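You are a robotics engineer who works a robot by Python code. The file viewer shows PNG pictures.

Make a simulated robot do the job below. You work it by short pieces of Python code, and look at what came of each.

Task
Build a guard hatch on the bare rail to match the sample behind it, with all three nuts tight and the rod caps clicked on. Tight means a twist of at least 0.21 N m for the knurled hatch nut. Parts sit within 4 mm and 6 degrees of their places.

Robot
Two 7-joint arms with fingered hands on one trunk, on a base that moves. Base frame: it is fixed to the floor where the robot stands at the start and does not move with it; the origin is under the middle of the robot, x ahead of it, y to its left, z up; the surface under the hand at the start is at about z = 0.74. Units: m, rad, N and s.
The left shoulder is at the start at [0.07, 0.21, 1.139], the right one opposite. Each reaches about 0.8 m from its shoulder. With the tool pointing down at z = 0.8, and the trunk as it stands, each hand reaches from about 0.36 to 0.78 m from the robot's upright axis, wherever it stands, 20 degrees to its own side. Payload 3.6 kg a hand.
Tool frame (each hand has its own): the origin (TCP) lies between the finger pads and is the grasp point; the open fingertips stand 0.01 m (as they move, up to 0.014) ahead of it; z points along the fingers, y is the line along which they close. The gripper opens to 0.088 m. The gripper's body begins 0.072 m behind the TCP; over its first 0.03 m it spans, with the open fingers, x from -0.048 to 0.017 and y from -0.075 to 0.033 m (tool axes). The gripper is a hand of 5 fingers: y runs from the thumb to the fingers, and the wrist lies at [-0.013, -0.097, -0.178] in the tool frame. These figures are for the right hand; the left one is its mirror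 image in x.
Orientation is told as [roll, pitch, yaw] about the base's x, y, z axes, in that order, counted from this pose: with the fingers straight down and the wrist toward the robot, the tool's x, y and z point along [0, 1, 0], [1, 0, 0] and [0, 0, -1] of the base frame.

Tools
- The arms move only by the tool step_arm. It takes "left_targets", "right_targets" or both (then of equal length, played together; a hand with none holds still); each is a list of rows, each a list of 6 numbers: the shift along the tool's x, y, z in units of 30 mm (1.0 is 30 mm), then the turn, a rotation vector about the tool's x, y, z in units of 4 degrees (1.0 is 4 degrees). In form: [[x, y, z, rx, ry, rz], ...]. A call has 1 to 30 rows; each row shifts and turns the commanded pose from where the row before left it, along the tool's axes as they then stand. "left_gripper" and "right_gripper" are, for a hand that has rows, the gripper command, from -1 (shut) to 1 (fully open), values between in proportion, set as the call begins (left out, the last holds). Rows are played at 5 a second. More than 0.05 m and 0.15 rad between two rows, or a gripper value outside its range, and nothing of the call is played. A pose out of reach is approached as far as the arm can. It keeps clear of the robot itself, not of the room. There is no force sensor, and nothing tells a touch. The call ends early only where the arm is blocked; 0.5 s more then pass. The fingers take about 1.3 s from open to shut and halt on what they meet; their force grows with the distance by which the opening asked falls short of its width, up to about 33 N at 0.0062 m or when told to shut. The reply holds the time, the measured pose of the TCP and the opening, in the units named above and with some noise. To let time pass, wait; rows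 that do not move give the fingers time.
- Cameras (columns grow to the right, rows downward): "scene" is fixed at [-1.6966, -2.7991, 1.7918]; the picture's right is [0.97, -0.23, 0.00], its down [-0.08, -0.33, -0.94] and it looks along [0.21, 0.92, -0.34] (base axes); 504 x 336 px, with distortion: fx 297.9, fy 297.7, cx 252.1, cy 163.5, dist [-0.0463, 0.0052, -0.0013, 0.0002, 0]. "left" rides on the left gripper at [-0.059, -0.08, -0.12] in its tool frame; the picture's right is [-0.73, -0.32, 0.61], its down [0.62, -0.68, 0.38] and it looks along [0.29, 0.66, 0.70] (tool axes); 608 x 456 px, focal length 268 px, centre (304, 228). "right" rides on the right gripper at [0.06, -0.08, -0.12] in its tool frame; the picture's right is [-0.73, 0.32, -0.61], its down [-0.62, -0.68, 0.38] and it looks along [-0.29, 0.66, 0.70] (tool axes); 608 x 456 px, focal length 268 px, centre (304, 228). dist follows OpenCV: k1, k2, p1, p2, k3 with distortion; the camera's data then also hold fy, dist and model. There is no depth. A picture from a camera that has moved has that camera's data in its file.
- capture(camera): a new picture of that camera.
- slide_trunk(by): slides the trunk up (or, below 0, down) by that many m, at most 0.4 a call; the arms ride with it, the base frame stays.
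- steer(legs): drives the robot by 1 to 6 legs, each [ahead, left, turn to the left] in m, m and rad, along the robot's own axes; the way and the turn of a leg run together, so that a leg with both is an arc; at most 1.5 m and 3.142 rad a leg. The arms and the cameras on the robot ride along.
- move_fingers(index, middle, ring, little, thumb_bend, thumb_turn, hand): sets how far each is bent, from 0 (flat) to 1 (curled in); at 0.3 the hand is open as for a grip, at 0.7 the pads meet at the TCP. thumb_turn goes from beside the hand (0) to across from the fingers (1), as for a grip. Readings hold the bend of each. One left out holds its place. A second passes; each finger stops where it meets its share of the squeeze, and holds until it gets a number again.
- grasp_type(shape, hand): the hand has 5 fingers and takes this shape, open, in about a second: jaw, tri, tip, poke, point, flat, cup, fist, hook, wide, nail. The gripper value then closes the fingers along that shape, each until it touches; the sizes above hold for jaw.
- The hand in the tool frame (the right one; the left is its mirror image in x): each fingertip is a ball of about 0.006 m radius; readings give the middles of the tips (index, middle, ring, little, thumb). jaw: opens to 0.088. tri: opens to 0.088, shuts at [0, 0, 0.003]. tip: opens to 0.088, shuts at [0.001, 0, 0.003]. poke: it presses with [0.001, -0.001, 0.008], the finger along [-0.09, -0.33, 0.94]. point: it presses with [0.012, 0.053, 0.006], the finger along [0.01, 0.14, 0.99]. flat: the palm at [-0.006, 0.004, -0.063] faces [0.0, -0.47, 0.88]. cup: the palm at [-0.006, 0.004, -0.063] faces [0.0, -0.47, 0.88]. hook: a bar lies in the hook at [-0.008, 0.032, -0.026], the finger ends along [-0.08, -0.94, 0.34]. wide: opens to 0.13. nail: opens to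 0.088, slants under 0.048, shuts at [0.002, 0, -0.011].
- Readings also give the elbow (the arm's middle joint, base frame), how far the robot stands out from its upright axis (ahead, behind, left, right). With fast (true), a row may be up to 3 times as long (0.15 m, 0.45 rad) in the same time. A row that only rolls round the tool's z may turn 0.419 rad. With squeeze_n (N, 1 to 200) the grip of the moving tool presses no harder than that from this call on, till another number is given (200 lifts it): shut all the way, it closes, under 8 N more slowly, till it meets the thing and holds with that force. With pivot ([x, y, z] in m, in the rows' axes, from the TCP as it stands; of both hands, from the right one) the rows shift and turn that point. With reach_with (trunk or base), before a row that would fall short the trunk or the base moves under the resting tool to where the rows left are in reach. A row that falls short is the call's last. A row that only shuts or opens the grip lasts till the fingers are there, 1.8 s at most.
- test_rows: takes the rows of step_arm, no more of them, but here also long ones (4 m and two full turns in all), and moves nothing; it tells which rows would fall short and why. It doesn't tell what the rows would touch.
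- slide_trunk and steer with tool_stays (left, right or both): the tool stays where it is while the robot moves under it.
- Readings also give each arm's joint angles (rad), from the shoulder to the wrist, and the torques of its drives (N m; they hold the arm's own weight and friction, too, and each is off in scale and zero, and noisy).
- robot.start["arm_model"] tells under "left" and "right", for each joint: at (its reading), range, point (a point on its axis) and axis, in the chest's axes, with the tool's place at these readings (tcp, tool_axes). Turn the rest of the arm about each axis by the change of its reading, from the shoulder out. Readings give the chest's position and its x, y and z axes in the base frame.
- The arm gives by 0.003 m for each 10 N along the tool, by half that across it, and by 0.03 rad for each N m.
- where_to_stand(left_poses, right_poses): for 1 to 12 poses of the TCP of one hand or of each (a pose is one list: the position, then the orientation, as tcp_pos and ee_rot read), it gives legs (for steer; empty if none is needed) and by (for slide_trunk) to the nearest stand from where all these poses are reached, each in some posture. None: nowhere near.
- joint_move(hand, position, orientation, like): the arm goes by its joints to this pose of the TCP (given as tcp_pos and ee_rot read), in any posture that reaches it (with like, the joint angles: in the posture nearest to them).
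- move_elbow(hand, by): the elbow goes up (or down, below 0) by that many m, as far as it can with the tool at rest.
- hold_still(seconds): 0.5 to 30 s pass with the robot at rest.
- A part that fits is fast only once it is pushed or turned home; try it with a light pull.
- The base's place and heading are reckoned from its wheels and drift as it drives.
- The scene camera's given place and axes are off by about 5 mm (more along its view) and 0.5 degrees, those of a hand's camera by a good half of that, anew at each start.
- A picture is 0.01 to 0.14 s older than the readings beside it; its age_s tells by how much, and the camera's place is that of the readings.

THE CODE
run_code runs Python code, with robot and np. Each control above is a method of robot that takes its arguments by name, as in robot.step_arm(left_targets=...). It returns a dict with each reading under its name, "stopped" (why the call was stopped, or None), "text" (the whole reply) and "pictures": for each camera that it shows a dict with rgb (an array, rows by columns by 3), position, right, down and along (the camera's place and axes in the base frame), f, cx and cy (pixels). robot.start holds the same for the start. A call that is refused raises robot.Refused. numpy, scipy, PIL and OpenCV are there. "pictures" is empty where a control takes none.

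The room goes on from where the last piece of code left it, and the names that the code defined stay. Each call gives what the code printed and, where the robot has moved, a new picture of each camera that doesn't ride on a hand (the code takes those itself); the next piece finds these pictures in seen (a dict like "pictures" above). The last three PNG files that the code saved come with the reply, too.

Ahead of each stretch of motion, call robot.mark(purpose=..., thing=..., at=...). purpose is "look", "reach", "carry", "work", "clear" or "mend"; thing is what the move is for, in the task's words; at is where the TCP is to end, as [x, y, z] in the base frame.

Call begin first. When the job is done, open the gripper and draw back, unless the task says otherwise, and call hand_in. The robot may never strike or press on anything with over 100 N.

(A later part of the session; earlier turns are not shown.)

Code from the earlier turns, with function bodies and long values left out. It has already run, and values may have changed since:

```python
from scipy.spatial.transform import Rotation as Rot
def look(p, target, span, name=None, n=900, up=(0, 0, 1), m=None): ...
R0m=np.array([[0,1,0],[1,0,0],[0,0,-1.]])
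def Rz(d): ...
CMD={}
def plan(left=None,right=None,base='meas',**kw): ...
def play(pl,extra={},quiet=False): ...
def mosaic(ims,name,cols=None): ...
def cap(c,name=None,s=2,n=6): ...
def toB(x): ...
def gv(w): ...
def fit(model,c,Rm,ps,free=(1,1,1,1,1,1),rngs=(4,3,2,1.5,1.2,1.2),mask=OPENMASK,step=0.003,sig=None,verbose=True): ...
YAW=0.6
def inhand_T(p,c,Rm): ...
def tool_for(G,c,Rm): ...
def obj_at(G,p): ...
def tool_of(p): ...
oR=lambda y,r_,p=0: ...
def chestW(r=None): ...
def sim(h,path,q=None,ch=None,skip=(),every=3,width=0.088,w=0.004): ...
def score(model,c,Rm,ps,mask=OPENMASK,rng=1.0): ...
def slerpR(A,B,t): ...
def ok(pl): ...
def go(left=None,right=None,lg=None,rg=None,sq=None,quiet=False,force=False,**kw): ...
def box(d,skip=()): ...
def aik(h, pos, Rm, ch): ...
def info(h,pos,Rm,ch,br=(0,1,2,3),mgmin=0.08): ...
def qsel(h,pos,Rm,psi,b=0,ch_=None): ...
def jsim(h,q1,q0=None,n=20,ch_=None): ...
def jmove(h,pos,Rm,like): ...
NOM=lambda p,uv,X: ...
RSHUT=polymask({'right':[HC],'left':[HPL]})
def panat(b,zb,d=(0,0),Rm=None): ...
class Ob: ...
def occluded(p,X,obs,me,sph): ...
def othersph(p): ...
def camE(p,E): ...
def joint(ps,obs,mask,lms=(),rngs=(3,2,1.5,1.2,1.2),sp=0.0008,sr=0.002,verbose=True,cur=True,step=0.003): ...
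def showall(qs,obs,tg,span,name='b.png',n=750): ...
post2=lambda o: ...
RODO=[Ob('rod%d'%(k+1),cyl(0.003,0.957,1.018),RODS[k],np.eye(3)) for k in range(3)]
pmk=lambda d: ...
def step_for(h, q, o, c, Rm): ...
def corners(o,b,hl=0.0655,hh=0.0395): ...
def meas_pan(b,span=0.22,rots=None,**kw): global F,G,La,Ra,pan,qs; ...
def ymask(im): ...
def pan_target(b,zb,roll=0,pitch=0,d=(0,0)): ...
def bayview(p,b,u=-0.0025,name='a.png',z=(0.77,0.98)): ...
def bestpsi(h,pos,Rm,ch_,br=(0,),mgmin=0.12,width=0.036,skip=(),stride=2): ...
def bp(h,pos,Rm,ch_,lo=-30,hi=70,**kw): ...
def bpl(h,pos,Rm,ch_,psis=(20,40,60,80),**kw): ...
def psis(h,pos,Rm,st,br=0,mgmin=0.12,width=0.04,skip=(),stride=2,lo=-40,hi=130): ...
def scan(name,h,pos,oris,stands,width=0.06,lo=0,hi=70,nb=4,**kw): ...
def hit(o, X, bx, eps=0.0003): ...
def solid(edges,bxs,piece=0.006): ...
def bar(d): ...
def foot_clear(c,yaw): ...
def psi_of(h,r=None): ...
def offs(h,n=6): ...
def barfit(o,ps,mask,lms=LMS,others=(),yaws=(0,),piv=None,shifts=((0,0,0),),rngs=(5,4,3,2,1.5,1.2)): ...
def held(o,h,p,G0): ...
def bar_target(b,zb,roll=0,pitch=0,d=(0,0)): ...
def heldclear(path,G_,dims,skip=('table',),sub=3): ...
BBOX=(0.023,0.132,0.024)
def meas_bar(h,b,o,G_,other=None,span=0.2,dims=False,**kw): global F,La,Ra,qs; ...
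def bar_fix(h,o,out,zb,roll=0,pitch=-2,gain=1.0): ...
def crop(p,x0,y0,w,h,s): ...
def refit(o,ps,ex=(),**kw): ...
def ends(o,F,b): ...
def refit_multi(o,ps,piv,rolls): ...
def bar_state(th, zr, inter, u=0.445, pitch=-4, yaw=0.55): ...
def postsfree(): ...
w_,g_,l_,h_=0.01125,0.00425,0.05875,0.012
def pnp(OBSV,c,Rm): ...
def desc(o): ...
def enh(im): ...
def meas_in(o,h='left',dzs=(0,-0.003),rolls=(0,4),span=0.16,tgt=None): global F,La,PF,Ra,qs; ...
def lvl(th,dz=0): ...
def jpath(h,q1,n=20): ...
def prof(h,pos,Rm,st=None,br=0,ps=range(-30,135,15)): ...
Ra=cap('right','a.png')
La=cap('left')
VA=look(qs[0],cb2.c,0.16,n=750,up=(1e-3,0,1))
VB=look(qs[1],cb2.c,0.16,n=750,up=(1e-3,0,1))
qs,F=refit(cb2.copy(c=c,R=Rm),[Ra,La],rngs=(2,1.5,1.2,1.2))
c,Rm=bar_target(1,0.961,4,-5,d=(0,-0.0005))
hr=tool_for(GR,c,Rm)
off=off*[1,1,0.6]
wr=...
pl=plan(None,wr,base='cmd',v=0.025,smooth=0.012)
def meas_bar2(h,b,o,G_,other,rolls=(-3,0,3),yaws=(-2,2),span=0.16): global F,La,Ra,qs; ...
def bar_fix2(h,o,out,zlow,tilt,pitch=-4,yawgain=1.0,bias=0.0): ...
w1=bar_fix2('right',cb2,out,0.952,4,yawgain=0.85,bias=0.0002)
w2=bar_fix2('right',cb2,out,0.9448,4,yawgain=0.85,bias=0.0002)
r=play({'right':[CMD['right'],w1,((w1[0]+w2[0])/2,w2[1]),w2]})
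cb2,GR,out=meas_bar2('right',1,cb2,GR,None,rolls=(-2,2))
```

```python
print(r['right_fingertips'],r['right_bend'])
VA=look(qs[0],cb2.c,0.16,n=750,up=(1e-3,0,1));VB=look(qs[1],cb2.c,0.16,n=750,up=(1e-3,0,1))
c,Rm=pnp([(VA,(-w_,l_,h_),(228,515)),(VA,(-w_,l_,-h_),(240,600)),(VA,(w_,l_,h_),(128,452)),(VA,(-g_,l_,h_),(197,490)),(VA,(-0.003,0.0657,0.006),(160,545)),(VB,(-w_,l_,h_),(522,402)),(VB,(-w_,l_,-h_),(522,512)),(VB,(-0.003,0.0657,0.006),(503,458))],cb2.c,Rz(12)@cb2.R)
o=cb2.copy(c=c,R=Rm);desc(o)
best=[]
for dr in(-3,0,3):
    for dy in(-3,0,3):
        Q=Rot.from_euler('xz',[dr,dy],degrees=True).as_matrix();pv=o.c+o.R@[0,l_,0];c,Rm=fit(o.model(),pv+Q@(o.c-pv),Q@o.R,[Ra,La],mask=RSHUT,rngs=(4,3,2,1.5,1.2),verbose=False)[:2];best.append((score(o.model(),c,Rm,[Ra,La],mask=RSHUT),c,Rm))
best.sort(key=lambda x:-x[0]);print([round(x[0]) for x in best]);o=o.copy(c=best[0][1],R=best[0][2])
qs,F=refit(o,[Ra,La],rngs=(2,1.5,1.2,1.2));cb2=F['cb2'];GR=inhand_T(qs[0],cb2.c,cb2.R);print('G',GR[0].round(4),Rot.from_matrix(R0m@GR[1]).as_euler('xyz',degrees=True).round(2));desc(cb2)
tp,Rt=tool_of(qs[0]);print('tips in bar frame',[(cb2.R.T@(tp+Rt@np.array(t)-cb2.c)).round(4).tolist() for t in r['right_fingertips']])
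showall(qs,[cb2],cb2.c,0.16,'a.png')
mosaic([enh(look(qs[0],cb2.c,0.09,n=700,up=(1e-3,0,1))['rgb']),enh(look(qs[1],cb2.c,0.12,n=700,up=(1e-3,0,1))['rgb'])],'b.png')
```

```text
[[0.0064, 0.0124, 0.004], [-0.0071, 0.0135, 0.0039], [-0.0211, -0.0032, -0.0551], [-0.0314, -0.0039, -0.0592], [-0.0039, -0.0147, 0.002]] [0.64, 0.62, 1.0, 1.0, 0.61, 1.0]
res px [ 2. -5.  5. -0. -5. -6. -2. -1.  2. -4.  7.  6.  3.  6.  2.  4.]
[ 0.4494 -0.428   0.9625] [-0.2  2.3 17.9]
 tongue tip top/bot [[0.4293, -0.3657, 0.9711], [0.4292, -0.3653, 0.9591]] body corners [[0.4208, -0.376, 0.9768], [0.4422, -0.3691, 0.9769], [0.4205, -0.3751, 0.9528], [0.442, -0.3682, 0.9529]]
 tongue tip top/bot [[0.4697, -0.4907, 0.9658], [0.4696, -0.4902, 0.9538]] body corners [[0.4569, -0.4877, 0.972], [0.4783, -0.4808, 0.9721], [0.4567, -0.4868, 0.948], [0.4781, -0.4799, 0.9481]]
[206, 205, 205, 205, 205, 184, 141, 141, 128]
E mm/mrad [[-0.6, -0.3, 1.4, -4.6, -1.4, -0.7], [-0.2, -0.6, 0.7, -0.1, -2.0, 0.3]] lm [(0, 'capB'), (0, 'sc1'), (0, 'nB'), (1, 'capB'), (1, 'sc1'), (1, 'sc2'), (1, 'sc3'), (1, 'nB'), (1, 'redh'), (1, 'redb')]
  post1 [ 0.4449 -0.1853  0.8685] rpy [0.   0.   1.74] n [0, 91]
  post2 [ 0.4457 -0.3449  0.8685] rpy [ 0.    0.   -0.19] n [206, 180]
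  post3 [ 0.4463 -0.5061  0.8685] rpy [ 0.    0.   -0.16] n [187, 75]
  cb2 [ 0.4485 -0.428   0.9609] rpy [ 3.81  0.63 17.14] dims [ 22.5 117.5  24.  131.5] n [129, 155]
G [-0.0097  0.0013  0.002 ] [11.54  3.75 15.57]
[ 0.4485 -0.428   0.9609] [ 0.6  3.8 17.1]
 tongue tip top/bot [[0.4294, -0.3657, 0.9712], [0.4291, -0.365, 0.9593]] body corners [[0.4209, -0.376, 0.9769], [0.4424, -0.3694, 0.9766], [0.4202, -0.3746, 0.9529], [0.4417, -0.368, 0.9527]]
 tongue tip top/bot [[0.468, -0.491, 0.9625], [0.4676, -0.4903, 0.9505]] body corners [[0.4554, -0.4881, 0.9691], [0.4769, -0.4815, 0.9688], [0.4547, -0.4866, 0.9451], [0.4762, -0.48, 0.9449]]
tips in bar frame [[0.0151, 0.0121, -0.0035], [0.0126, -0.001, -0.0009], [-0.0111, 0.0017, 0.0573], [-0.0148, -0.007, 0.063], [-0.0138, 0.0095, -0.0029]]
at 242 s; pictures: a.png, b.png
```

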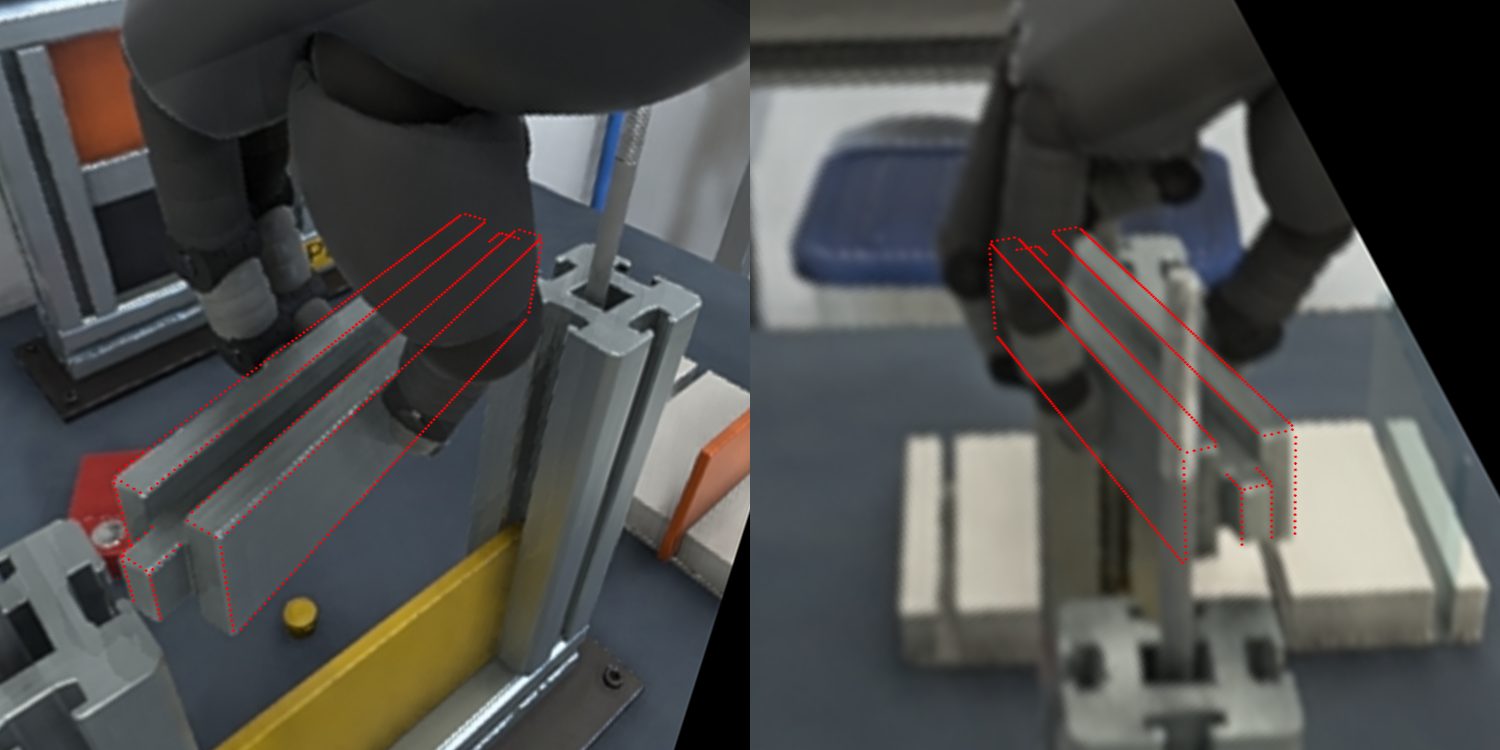

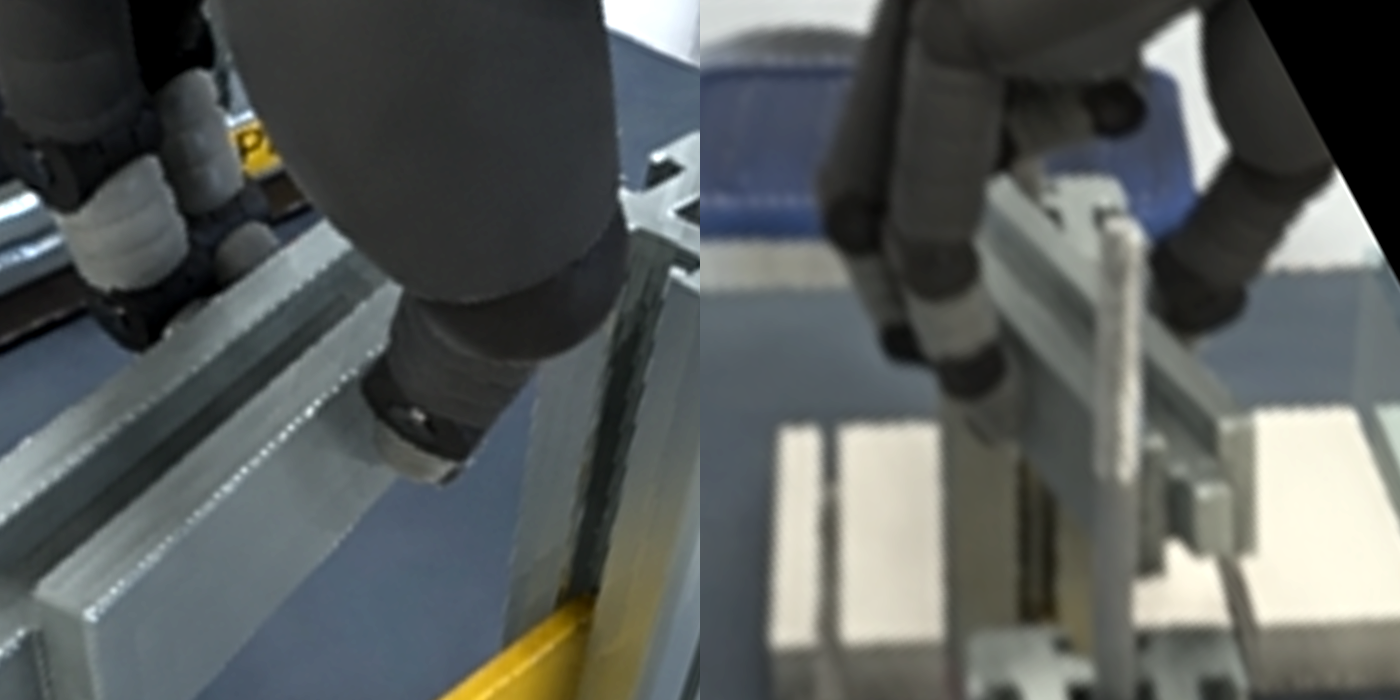

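```python
robot.mark(purpose='mend',thing='crossbar',at=toB(CMD['right'][0]))
p0,R0_=CMD['right']
r=go(None,[(p0+[-0.0005,0.0005,0.0],R0_)],base='cmd',n=3,sq=15);print(r['right_fingertips'],r['right_bend'])
cb2,GR,out=meas_bar2('right',1,cb2,GR,None,rolls=(-2,3),yaws=(-18,-14,-10,-6,-3,0,4))
```

```text
right [ 0.4471 -0.4183  0.9635]  err mm [2.5 0.2 2.6] deg [ 0.1  -0.53  0.59] w 0.0113 q [-0.03  0.18 -0.69  1.95 -0.42 -1.29  0.66] tq [ 3.2 -0.5  0.9  4.8 -0.2 -0.6  0.4]
t 242.9 stopped None chest [ 0.0317 -0.3599  1.3958]
[[0.0082, 0.0118, 0.0027], [-0.0073, 0.016, 0.0049], [-0.0211, -0.0032, -0.0551], [-0.0314, -0.0039, -0.0592], [-0.0059, -0.0155, 0.0021]] [0.65, 0.6, 1.0, 1.0, 0.62, 1.0]
[201, 200, 159, 156, 120, 118, 115, 108, 104, 101, 97, 93, 92, 89]
E mm/mrad [[-0.3, -0.6, 1.0, -0.3, -0.3, -2.2], [-0.4, -0.7, 0.4, -0.4, -1.6, -0.6]] lm [(0, 'capB'), (0, 'sc1'), (0, 'nB'), (0, 'redh'), (0, 'blueh'), (1, 'capB'), (1, 'sc1'), (1, 'sc2'), (1, 'sc3'), (1, 'nB'), (1, 'redh'), (1, 'redb')]
  post1 [ 0.4449 -0.1854  0.8685] rpy [0.   0.   1.43] n [0, 93]
  post2 [ 0.4457 -0.3457  0.8685] rpy [0.   0.   0.55] n [210, 197]
  post3 [ 0.4467 -0.5047  0.8685] rpy [ 0.    0.   -1.58] n [106, 34]
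  cb2 [ 0.4506 -0.4268  0.9612] rpy [ 3.63 -2.43 22.94] dims [ 22.5 117.5  24.  131.5] n [124, 190]
G [-0.0086  0.0019  0.0029] [11.79  0.37 20.17]
  left end: gap 6.1 mm, tongue du -19.9 mm, body bottom z 0.9529
  right end: gap 4.6 mm, tongue du 28.2 mm, body bottom z 0.9455
at 243 s; pictures: scene, b.png
```

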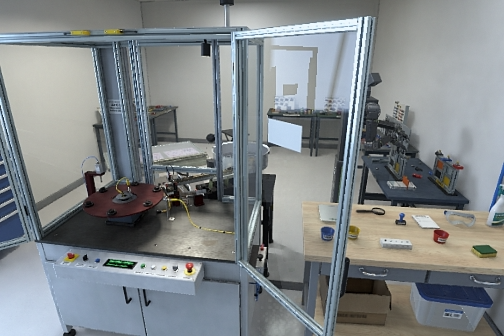

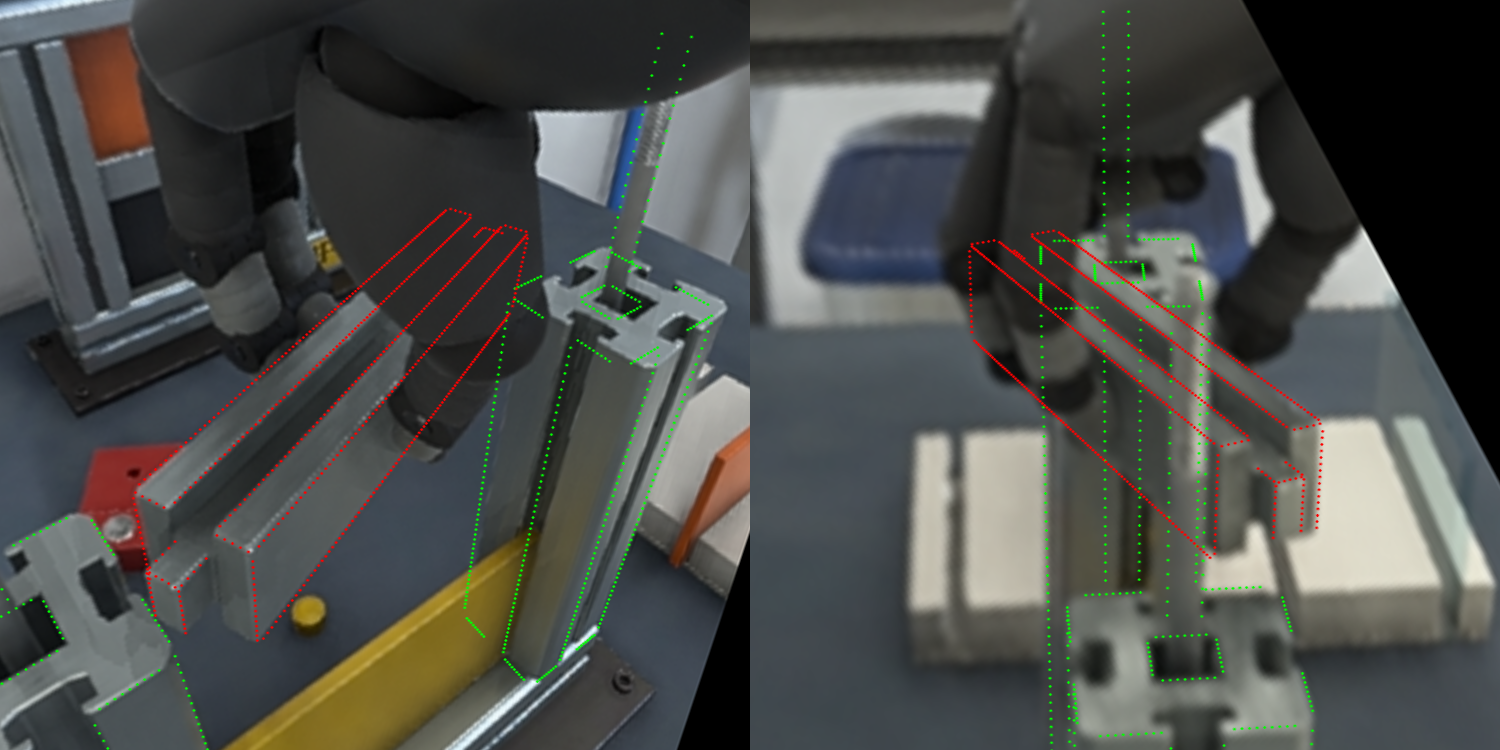

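```python
P3=postsfree()[2];best=[]
for yw in(-20,-12,-6,0,6,12):
    for ry in(-1.2,0,1.2):
        Q=Rot.from_euler('zy',[yw,ry],degrees=True).as_matrix();pv=np.array([0.4465,-0.505,0.7885]);c=pv+Q@(P3.c-pv)
        c,Rm=fit(P3.model(),c,Q,qs[:1],mask=RSHUT,rngs=(4,3,2,1.5,1.2),verbose=False)[:2];best.append((score(P3.model(),c,Rm,qs[:1],mask=RSHUT),c,Rm))
best.sort(key=lambda x:-x[0])
for b in best[:4]: print(round(b[0]),b[1].round(4),Rot.from_matrix(b[2]).as_euler('xyz',degrees=True).round(1))
P3=P3.copy(c=best[0][1],R=best[0][2])
tg=np.array([0.447,-0.5,0.88])
showall(qs,[P3,cb2,F['post2']]+RODO,tg,0.22,'a.png')
mosaic([enh(look(qs[0],tg,0.22,n=800,up=(1e-3,0,1))['rgb']),enh(look(qs[1],(0.447,-0.49,0.95),0.12,n=800,up=(1e-3,0,1))['rgb'])],'b.png')
print(r['right_joint torques'])
```

```text
151 [ 0.4454 -0.506   0.87  ] [-0.  -1.5  4.8]
151 [ 0.4454 -0.506   0.87  ] [-0.  -1.5  4.8]
151 [ 0.4454 -0.506   0.87  ] [-0.  -1.5  4.8]
151 [ 0.4454 -0.506   0.87  ] [ 0.  -1.5  4.8]
[3.25, -0.46, 0.94, 4.77, -0.18, -0.61, 0.4]
at 243 s; pictures: a.png, b.png
```

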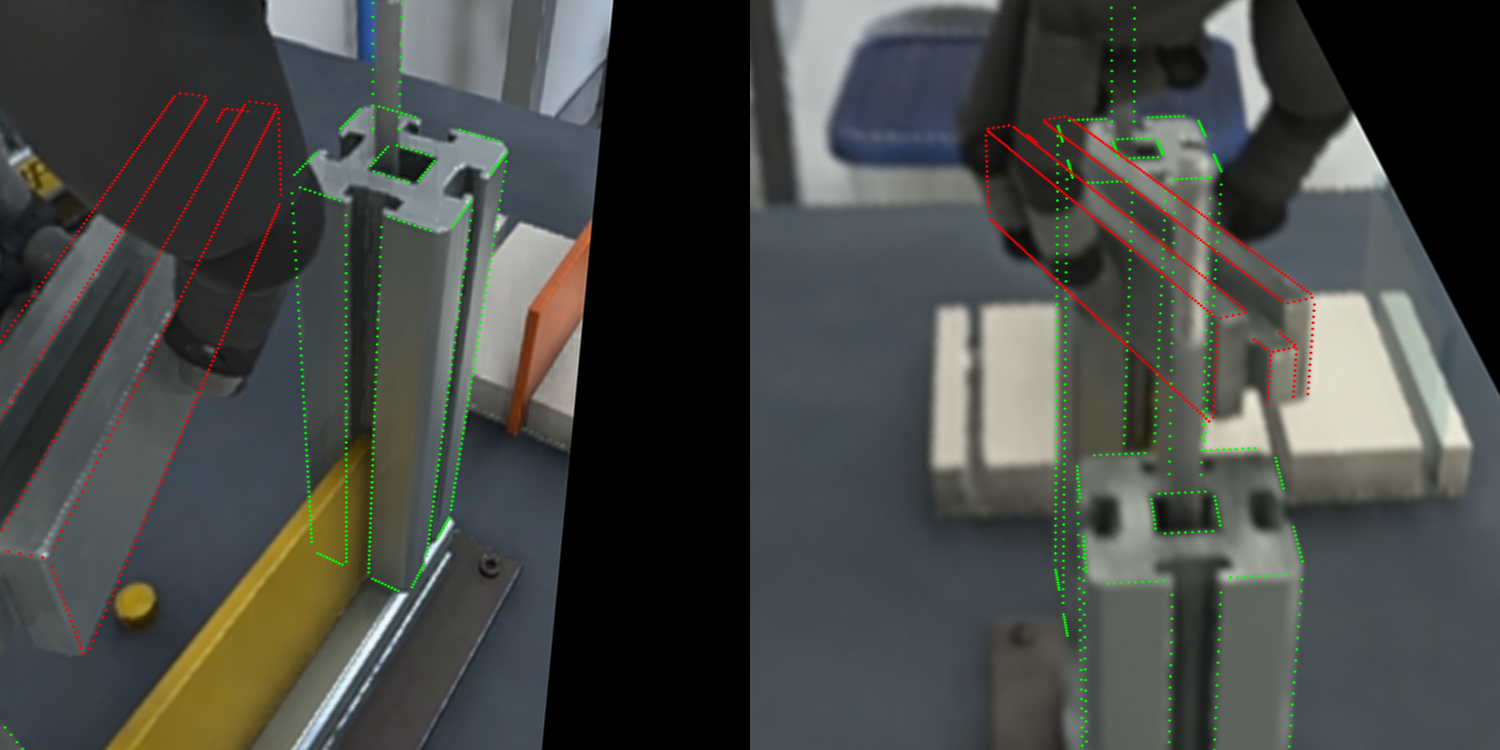

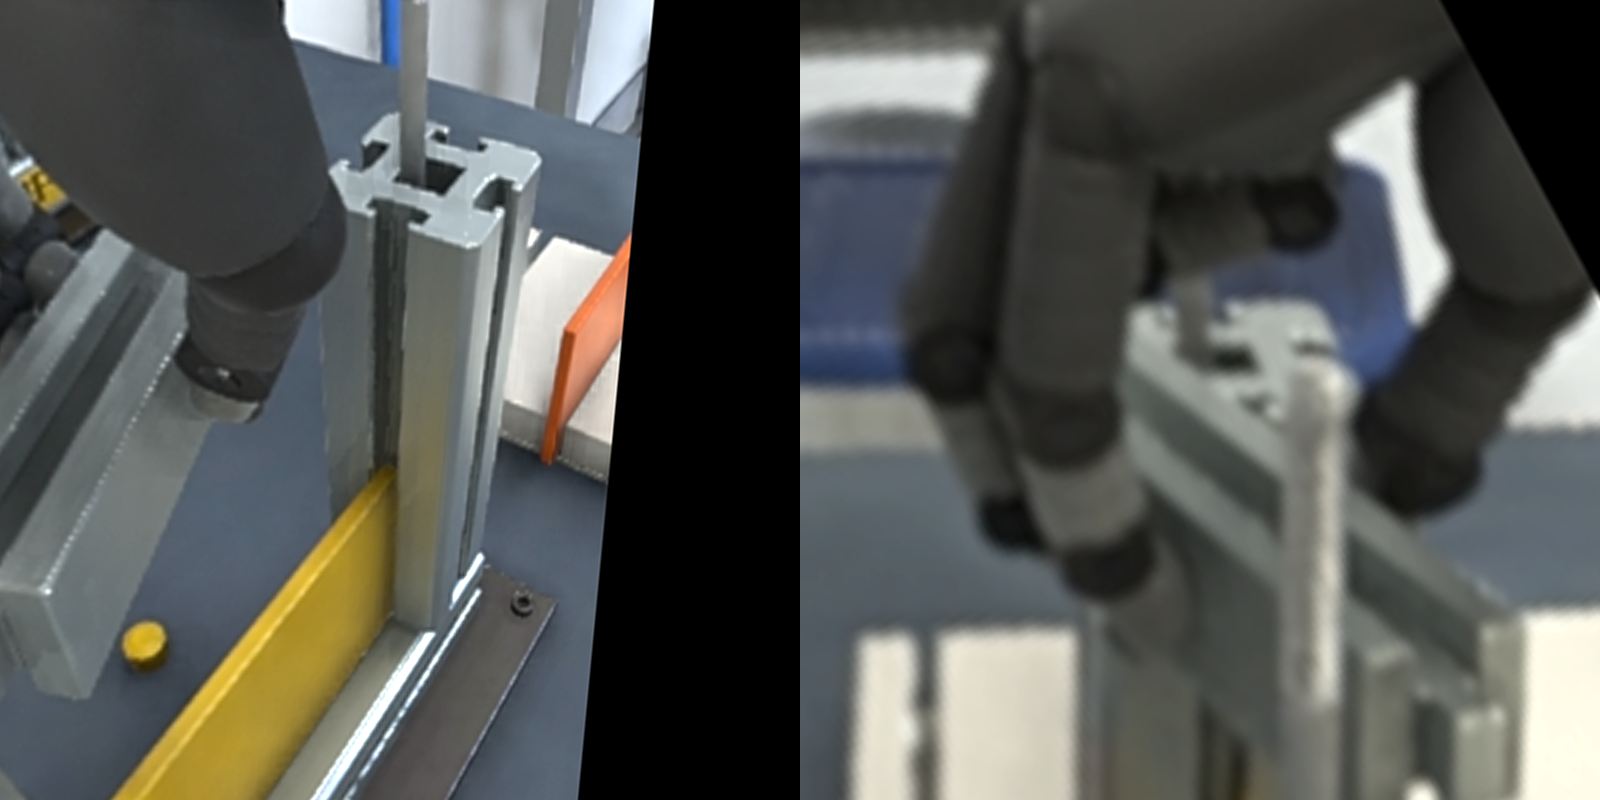

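```python
p0,R0_=CMD['right']
r=go(None,[(p0+[0,0.002,0.003],R0_),(p0+[0,0.0025,0.0085],R0_)],base='cmd',n=3,smooth=0);print(r['right_fingertips'],r['right_bend'])
cb2,GR,out=meas_bar2('right',1,cb2,GR,None,rolls=(-2,3),yaws=(-24,-20,-16,-12,-8,-4,0,4))
```

```text
right [ 0.4453 -0.4168  0.971 ]  err mm [ 0.8 -0.8  1.6] deg [ 0.11 -0.44 -0.24] w 0.0128 q [-0.02  0.17 -0.69  1.97 -0.43 -1.32  0.66] tq [ 5.2 -1.8  1.6  5.4 -0.6  0.2  0.2]
t 244.2 stopped None chest [ 0.0298 -0.3615  1.3953]
[[0.0065, 0.014, 0.0038], [-0.0079, 0.0112, 0.0021], [-0.0211, -0.0032, -0.0551], [-0.0314, -0.0039, -0.0592], [0.0071, -0.0161, 0.0028]] [0.63, 0.65, 1.0, 1.0, 0.62, 0.97]
[114, 113, 112, 108, 98, 91, 87, 84, 82, 76, 75, 68, 64, 63, 56, 55]
E mm/mrad [[-0.7, -1.4, 0.3, -2.6, -0.5, -1.1], [-0.5, -0.7, 0.6, -0.4, -1.2, -0.2]] lm [(0, 'capB'), (0, 'sc1'), (0, 'nB'), (0, 'blueh'), (1, 'capB'), (1, 'sc1'), (1, 'sc2'), (1, 'sc3'), (1, 'nB'), (1, 'redh'), (1, 'redb')]
  post1 [ 0.4448 -0.1853  0.8685] rpy [0.   0.   1.62] n [0, 92]
  post2 [ 0.4457 -0.3449  0.8685] rpy [ 0.    0.   -0.02] n [208, 180]
  post3 [ 0.4468 -0.5047  0.8685] rpy [0.   0.   3.66] n [179, 101]
  cb2 [ 0.4435 -0.4243  0.9693] rpy [ 2.29  5.13 -0.95] dims [ 22.5 117.5  24.  131.5] n [79, 131]
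G [-0.0084 -0.0028  0.0021] [ 8.8  10.66 -1.73]
  left end: gap 0.2 mm, tongue du -1.4 mm, body bottom z 0.9597
  right end: gap 2.3 mm, tongue du -4.1 mm, body bottom z 0.9550
at 244 s; pictures: scene, b.png
```

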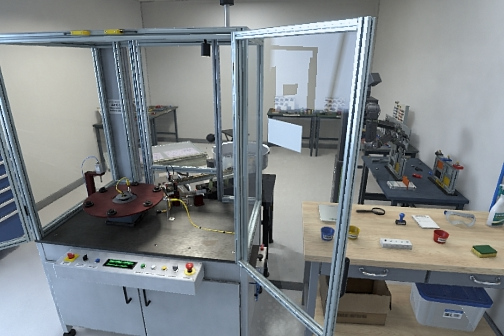

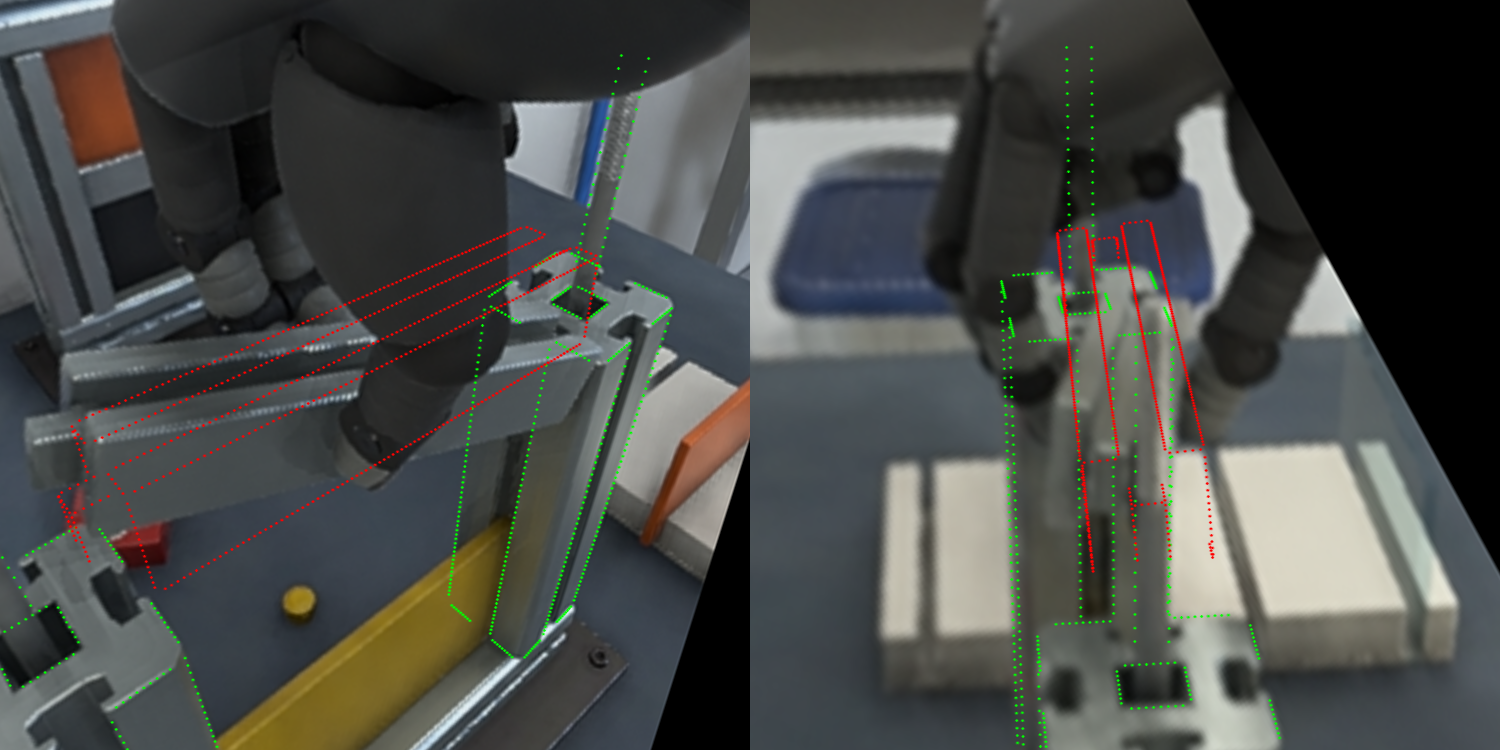

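```python
VA=look(qs[0],cb2.c,0.16,n=750,up=(1e-3,0,1));VB=look(qs[1],cb2.c,0.16,n=750,up=(1e-3,0,1))
c,Rm=pnp([(VA,(-w_,l_,h_),(100,440)),(VA,(-w_,l_,-h_),(90,530)),(VA,(w_,l_,h_),(62,352)),(VA,(-0.003,0.0657,0.006),(30,442)),(VA,(-w_,-l_,h_),(600,358)),(VA,(-w_,-l_,-h_),(562,418)),(VB,(w_,l_,h_),(310,402)),(VB,(w_,l_,-h_),(293,520))],cb2.c,Rz(-10)@cb2.R)
qs,F=refit(cb2.copy(c=c,R=Rm),[Ra,La],rngs=(3,2,1.5,1.2,1.2));cb2=F['cb2'];GR=inhand_T(qs[0],cb2.c,cb2.R);print('G',GR[0].round(4),Rot.from_matrix(R0m@GR[1]).as_euler('xyz',degrees=True).round(2));desc(cb2)
tp,Rt=tool_of(qs[0]);print('tips in bar frame',[(cb2.R.T@(tp+Rt@np.array(t)-cb2.c)).round(4).tolist() for t in r['right_fingertips']])
showall(qs,[cb2],cb2.c,0.16,'a.png')
for pos in((0.34,-0.45,0.757),(0.345,-0.50,0.757)):
    for oo in((0,-8,3),(0,0,3)): prof('right',pos,oR(*oo));print(psis('right',pos,oR(*oo),chestW()[0],lo=0,hi=30))
```

```text
res px [-2.  3. -0. 11. -1. -3.  5. -1.  3. -6. -3.  5. -5. -8. -3.  2.]
E mm/mrad [[-0.6, -1.4, 0.3, -2.6, -0.6, -1.2], [-0.5, -0.5, 0.6, -0.1, -1.4, 0.4]] lm [(0, 'capB'), (0, 'sc1'), (0, 'nB'), (0, 'blueh'), (1, 'capB'), (1, 'sc1'), (1, 'sc2'), (1, 'sc3'), (1, 'nB'), (1, 'redh'), (1, 'redb')]
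  post1 [ 0.4449 -0.1852  0.8685] rpy [0.   0.   1.63] n [0, 93]
  post2 [ 0.4457 -0.3449  0.8685] rpy [ 0.    0.   -0.04] n [208, 180]
  post3 [ 0.4469 -0.5048  0.8685] rpy [0.   0.   3.69] n [179, 99]
  cb2 [ 0.4429 -0.4207  0.9664] rpy [ 15.72  -5.39 -10.39] dims [ 22.5 117.5  24.  131.5] n [204, 193]
G [-0.0044 -0.0036  0.0046] [ 21.12   1.17 -12.26]
[ 0.4429 -0.4207  0.9664] [-5.6 15.6 -8.9]
 tongue tip top/bot [[0.4518, -0.3597, 0.9899], [0.4535, -0.3567, 0.9784]] body corners [[0.439, -0.3658, 0.9927], [0.461, -0.3698, 0.9948], [0.4423, -0.3598, 0.9697], [0.4643, -0.3638, 0.9718]]
 tongue tip top/bot [[0.4323, -0.4847, 0.9545], [0.434, -0.4817, 0.943]] body corners [[0.4215, -0.4776, 0.961], [0.4436, -0.4816, 0.9631], [0.4248, -0.4716, 0.938], [0.4469, -0.4756, 0.9401]]
tips in bar frame [[0.0148, 0.0138, -0.0042], [0.0151, 0.0007, 0.0027], [0.0027, 0.0064, 0.0616], [0.0041, -0.0017, 0.0691], [-0.0147, 0.0085, -0.0017]]
-30:0.30 -15:0.46 0:0.59 15:0.49 30:0.41 45:0.31 60:0.24 75:0.19 90:0.17 105:0.06 120:-0.17
[(0.029, 0, 0.59, ('plate', 'fing')), (0.029, 8, 0.55, ('plate', 'fing')), (0.028, 16, 0.49, ('plate', 'fing')), (0.028, 24, 0.43, ('plate', 'fing'))]
-30:0.28 -15:0.45 0:0.60 15:0.67 30:0.59 45:0.48 60:0.39 75:0.32 90:0.28 105:0.11 120:-0.12
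[(0.029, 0, 0.6, ('plate', 'fing')), (0.029, 8, 0.67, ('plate', 'fing')), (0.029, 16, 0.67, ('plate', 'fing')), (0.029, 24, 0.61, ('plate', 'fing'))]
-30:0.24 -15:0.41 0:0.57 15:0.66 30:0.57 45:0.46 60:0.36 75:0.29 90:0.24 105:0.21 120:-0.04
[(0.024, 0, 0.57, ('plate', 'fing')), (0.024, 8, 0.65, ('plate', 'fing')), (0.024, 16, 0.66, ('plate', 'fing')), (0.024, 24, 0.6, ('plate', 'fing'))]
-30:0.19 -15:0.37 0:0.54 15:0.70 30:0.77 45:0.66 60:0.55 75:0.46 90:0.40 105:0.31 120:0.05
[(0.025, 0, 0.54, ('plate', 'fing')), (0.025, 8, 0.62, ('plate', 'fing')), (0.024, 16, 0.7, ('plate', 'fing')), (0.024, 24, 0.77, ('plate', 'fing'))]
at 244 s; pictures: a.png
```

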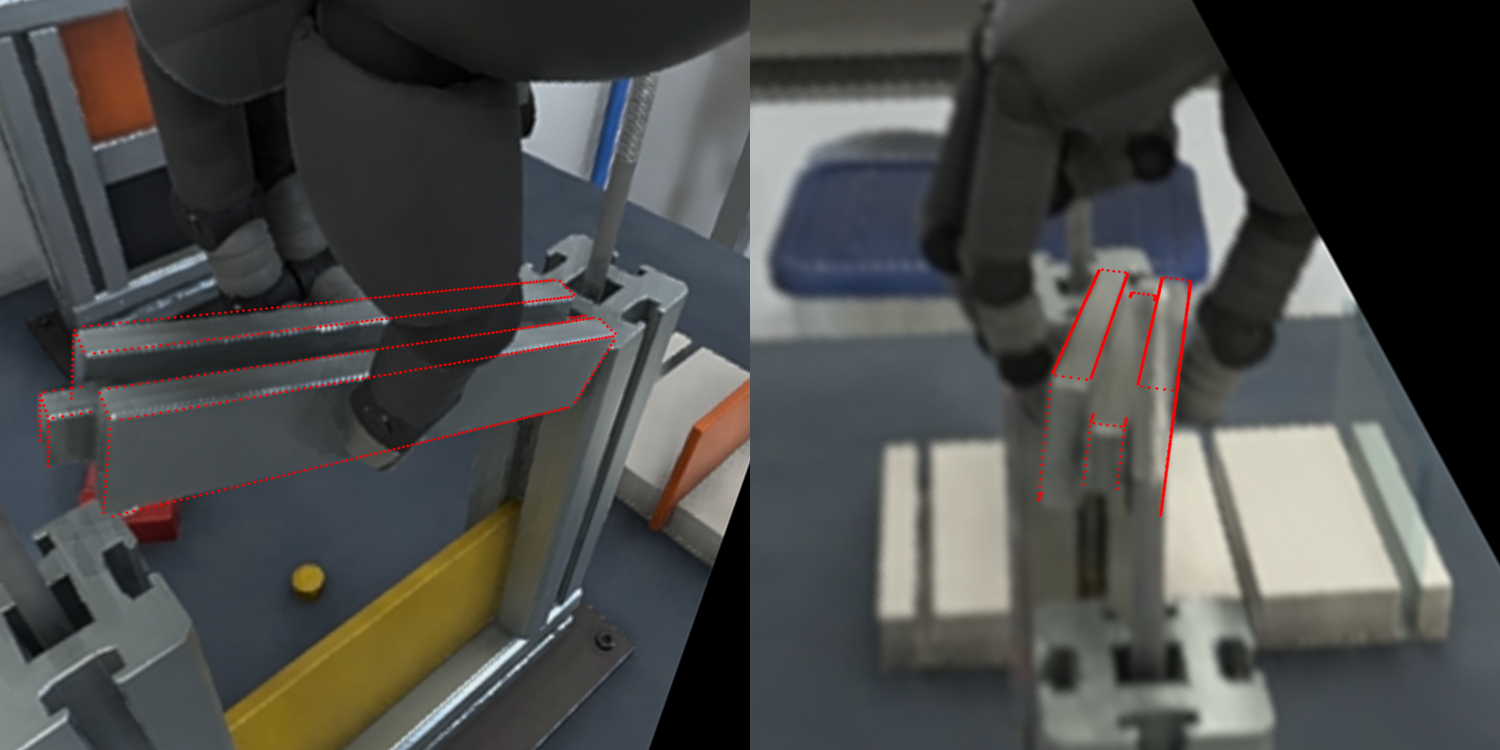

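```python
p0,R0_=CMD['right'];off=tool_of(qs[0])[0]-p0
T1=np.array([0.335,-0.455,0.7575])
wr=[(p0+[-0.002,-0.001,0.014],oR(3,-6,10),0.012),(np.array([0.385,-0.422,0.978]),oR(3,-6,14),0.03),(np.array([0.345,-0.435,0.93]),oR(2,-8,12)),(T1+[0,0,0.055],oR(2,-10,4)),(T1-off+[0,0,0.002],oR(2,-8,3),0.014)]
pl=plan(None,wr,base='cmd',v=0.04,smooth=0.012);sim('right',pl['right'],width=0.025,every=4);heldclear(pl['right'],GR,BBOX);print(len(pl['right']),off);assert ok(pl)
robot.mark(purpose='mend',thing='crossbar',at=toB(T1))
r=play(pl);print(r['right_fingertips'])
Ra=cap('right','a.png')
```

```text
0 [ 0.445 -0.416  0.969] q [-0.04  0.15 -0.67  1.96 -0.43 -1.31  0.63] err 0.000 elbow [ 0.11 -0.6   1.09] (0.042, 'post2', 'fing')
4 [ 0.388 -0.422  0.976] q [-0.29  0.21 -0.7   2.13 -0.67 -1.13  0.73] err 0.000 elbow [ 0.03 -0.62  1.1 ] (0.056, 'post2', 'fing')
8 [ 0.338 -0.448  0.851] q [-0.37  0.23 -0.68  1.79 -0.78 -0.94  0.95] err 0.000 elbow [ 0.01 -0.62  1.1 ] (0.07, 'post3', 'fing')
12 [ 0.334 -0.455  0.774] q [-0.28  0.18 -0.66  1.47 -0.82 -0.77  1.09] err 0.000 elbow [ 0.04 -0.61  1.1 ] (0.049, 'plate', 'fing')
14 [ 0.334 -0.455  0.758] q [-0.26  0.17 -0.66  1.39 -0.84 -0.73  1.15] err 0.000 elbow [ 0.04 -0.6   1.1 ] (0.043, 'plate', 'fing')
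worst [((0.042, 'fing', 0), 'post2'), ((0.043, 'fing', 14), 'plate'), ((0.045, 'kn', 0), 'rod2'), ((0.05, 'kn', 0), 'rod3')]
held [((0.0003, 2.6666666666666665), 'post3'), ((0.0059, 0.0), 'rod2'), ((0.0133, 1.0), 'rod3'), ((0.019, 0.0), 'post2')]
15 [0.0014 0.0003 0.0014]
right [ 0.3366 -0.4558  0.7612]  err mm [ 3.  -0.5  3.1] deg [-0.04 -0.32 -0.03] w 0.0135 q [-0.22  0.22 -0.74  1.4  -0.82 -0.78  1.2 ] tq [ 1.6 -0.8  0.5  4.2 -0.4 -0.1  0.4]
t 247.5 stopped None chest [ 0.0293 -0.3615  1.3951]
[[0.0071, 0.0117, 0.003], [-0.0084, 0.0143, 0.0043], [-0.0211, -0.0032, -0.0551], [-0.0314, -0.0039, -0.0592], [-0.0014, -0.0157, 0.003]]
at 247 s; pictures: scene, a.png
```

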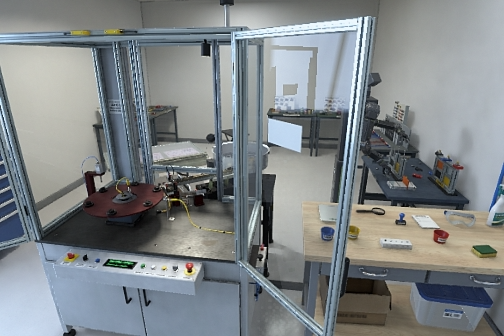

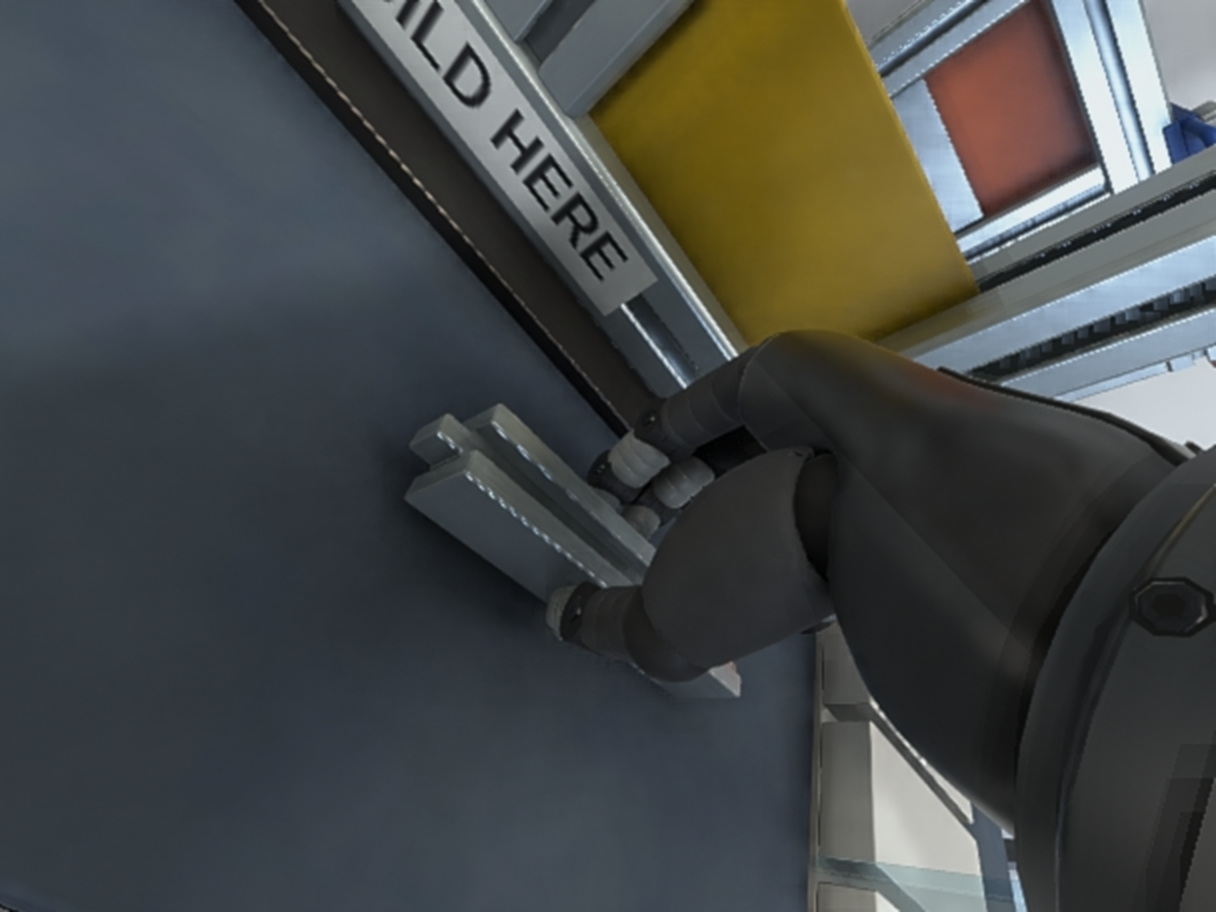

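```python
def tablefit(o,p,c0,yaws,shifts=(0,)):
    best=[]
    for y in yaws:
        for s in shifts:
            c,Rm=fit(o.model(),np.array(c0)+Rz(y)@[0,s,0],Rz(y),[p],mask=RSHUT,rngs=(5,4,3,2,1.5,1.2),verbose=False)[:2];best.append((score(o.model(),c,Rm,[p],mask=RSHUT),c,Rm))
    best.sort(key=lambda x:-x[0]);print([round(b[0]) for b in best],best[0][1].round(4),Rot.from_matrix(best[0][2]).as_euler('xyz',degrees=True).round(1));return o.copy(c=best[0][1],R=best[0][2])
tp=tool_of(Ra)[0];cb2=tablefit(cb2,Ra,tp+[0,-0.004,-0.006],(2,6,10),(0,0.003))
assert cb2.c[2]<0.759
p0,R0_=CMD['right'];y2=Rot.from_matrix(cb2.R).as_euler('xyz',degrees=True)[2]
g=np.array([cb2.c[0],cb2.c[1],0.7555])+Rz(y2)@[0,0.0003,0]
w=(p0+g-tp,oR(y2,0,4))
P_=[CMD['right']]*3+[(p0+(w[0]-p0)*t,slerpR(R0_,w[1],t)) for t in(0.33,0.67,1)]
r=play({'right':P_},{'right_gripper':gv(0.036),'squeeze_n':200})
Ra=cap('right');cb2=tablefit(cb2,Ra,(cb2.c[0],cb2.c[1],0.7525),(y2-2,y2+2));print(inhand_T(Ra,cb2.c,cb2.R)[0],tool_of(Ra)[0]);showall([Ra],[cb2],cb2.c,0.16,'a.png')
```

```text
[112, 89, 89, 89, 76, 63] [ 0.3363 -0.4624  0.7578] [ 2.1 -1.   6.8]
right [ 0.3341 -0.4614  0.7533]  err mm [0.8 0.2 0.9] deg [ 0.1  -0.16 -0.01] w 0.0338 q [-0.22  0.31 -0.75  1.4  -0.73 -0.56  1.23] tq [ 2.   1.   0.9  3.8 -0.3  0.   0.2]
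t 250.1 stopped None chest [ 0.029  -0.3612  1.3944]
[122, 48] [ 0.3349 -0.4643  0.7499] [-2.1 -1.1  6. ]
[-0.003   0.0002  0.0034] [ 0.3341 -0.4614  0.7533]
at 250 s; pictures: scene, a.png
```

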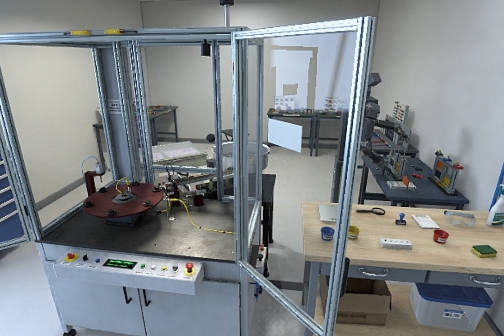

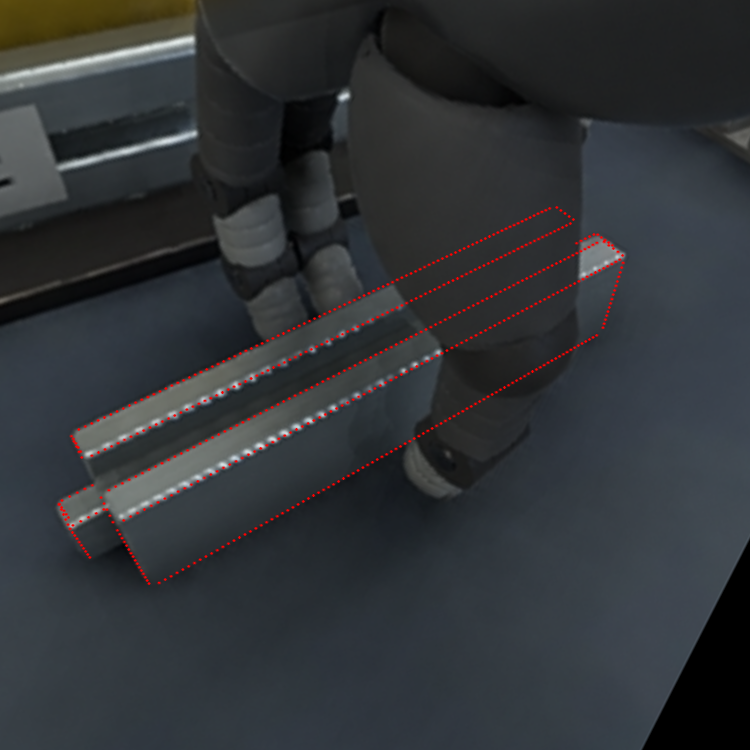

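```python
p0,R0_=CMD['right']
r=go(None,[(p0+[-0.0003,-0.0024,0.0005],oR(6.2,0,4))],base='cmd',n=4,rg=gv(0.0143));print(r['right_fingertips'])
GR=(np.array([-0.0005,0,0.003]),oR(0,0,3.3).T)
Ra=cap('right');GR,cb2=held(cb2,'right',Ra,GR)
GR=(np.array([-0.0005,0,0.003]),oR(-0.5,0,3.0).T)
c,Rm=bar_target(1,0.9595,0,-3,d=(0.0003,0));hr=tool_for(GR,c,Rm);off=np.array([0.0012,0,0.0018])
wr=[(p0+[0,0,0.04],oR(5,0,6),0.025),(np.array([0.345,-0.44,0.92]),oR(1,0,12)),(np.array([0.38,hr[0][1],0.982])-off,oR(0.5,0,11),0.03),(np.array([0.43,hr[0][1],0.982])-off,hr[1],0.022),(hr[0]-off,hr[1],0.012)]
pl=plan(None,wr,base='cmd',v=0.04,smooth=0.012);sim('right',pl['right'],width=0.025,every=0);heldclear([(p+off,R_) for p,R_ in pl['right']],GR,BBOX);assert ok(pl)
robot.mark(purpose='carry',thing='crossbar',at=toB(hr[0]))
r=play(pl);print(r['right_fingertips'])
cb2,GR,out=meas_bar2('right',1,cb2,GR,None,rolls=(-3,0,3))
```

```text
right [ 0.3365 -0.4643  0.7534]  err mm [ 3.6 -0.3  0.5] deg [ 0.17 -0.09 -0.01] w 0.0154 q [-0.22  0.32 -0.76  1.4  -0.73 -0.58  1.25] tq [ 2.4  1.2  0.9  4.8 -0.4 -0.   0.3]
t 251.4 stopped None chest [ 0.0292 -0.3611  1.394 ]
[[0.0085, 0.014, 0.0037], [-0.0057, 0.0137, 0.0027], [-0.0213, -0.0056, -0.0504], [-0.0304, -0.0074, -0.0553], [0.0004, -0.0151, 0.002]]
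right [-0.0016  0.001   0.0027] [-1.21  2.69  1.63]
worst [((0.034, 'kn', 12), 'rod3'), ((0.042, 'fing', 0), 'plate'), ((0.051, 'fing', 13), 'post3'), ((0.052, 'fing', 13), 'post2')]
held [((0.0109, 13.0), 'post2'), ((0.0109, 13.0), 'post3'), ((0.0113, 11.333333333333334), 'rod2'), ((0.0114, 11.333333333333334), 'rod3')]
right [ 0.4458 -0.4251  0.9743]  err mm [ 0.9 -0.8  1.6] deg [ 0.17 -0.29 -0.  ] w 0.0153 q [-0.03  0.26 -0.68  2.02 -0.32 -1.26  0.76] tq [ 5.2 -1.   1.9  5.3 -0.6  0.4  0.3]
t 254.7 stopped None chest [ 0.0298 -0.361   1.3964]
[[0.0085, 0.014, 0.0037], [-0.0081, 0.0138, 0.0043], [-0.0213, -0.0043, -0.0554], [-0.0315, -0.0044, -0.0585], [0.0001, -0.0163, 0.003]]
[261, 261, 261, 211, 210, 164]
E mm/mrad [[-0.8, -1.2, 0.2, -2.2, -1.3, -0.3], [-0.5, -0.6, 0.4, 0.2, -1.1, -0.5]] lm [(0, 'capB'), (0, 'sc1'), (0, 'sc2'), (0, 'nB'), (0, 'blueh'), (1, 'capB'), (1, 'sc1'), (1, 'sc2'), (1, 'sc3'), (1, 'nB'), (1, 'redh'), (1, 'redb')]
  post1 [ 0.4448 -0.1854  0.8685] rpy [0.   0.   1.75] n [0, 90]
  post2 [ 0.4457 -0.3449  0.8685] rpy [0.   0.   0.02] n [211, 189]
  post3 [ 0.4468 -0.5046  0.8685] rpy [0.   0.   3.32] n [176, 102]
  cb2 [ 0.4454 -0.4257  0.9722] rpy [ 1.2  -2.27  1.48] dims [ 22.5 117.5  24.  131.5] n [175, 186]
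G [-0.0018 -0.001   0.0017] [1.15 3.87 1.43]
  left end: gap 1.8 mm, tongue du -1.7 mm, body bottom z 0.9614
  right end: gap 0.5 mm, tongue du 1.4 mm, body bottom z 0.9590
at 255 s; pictures: scene, b.png
```

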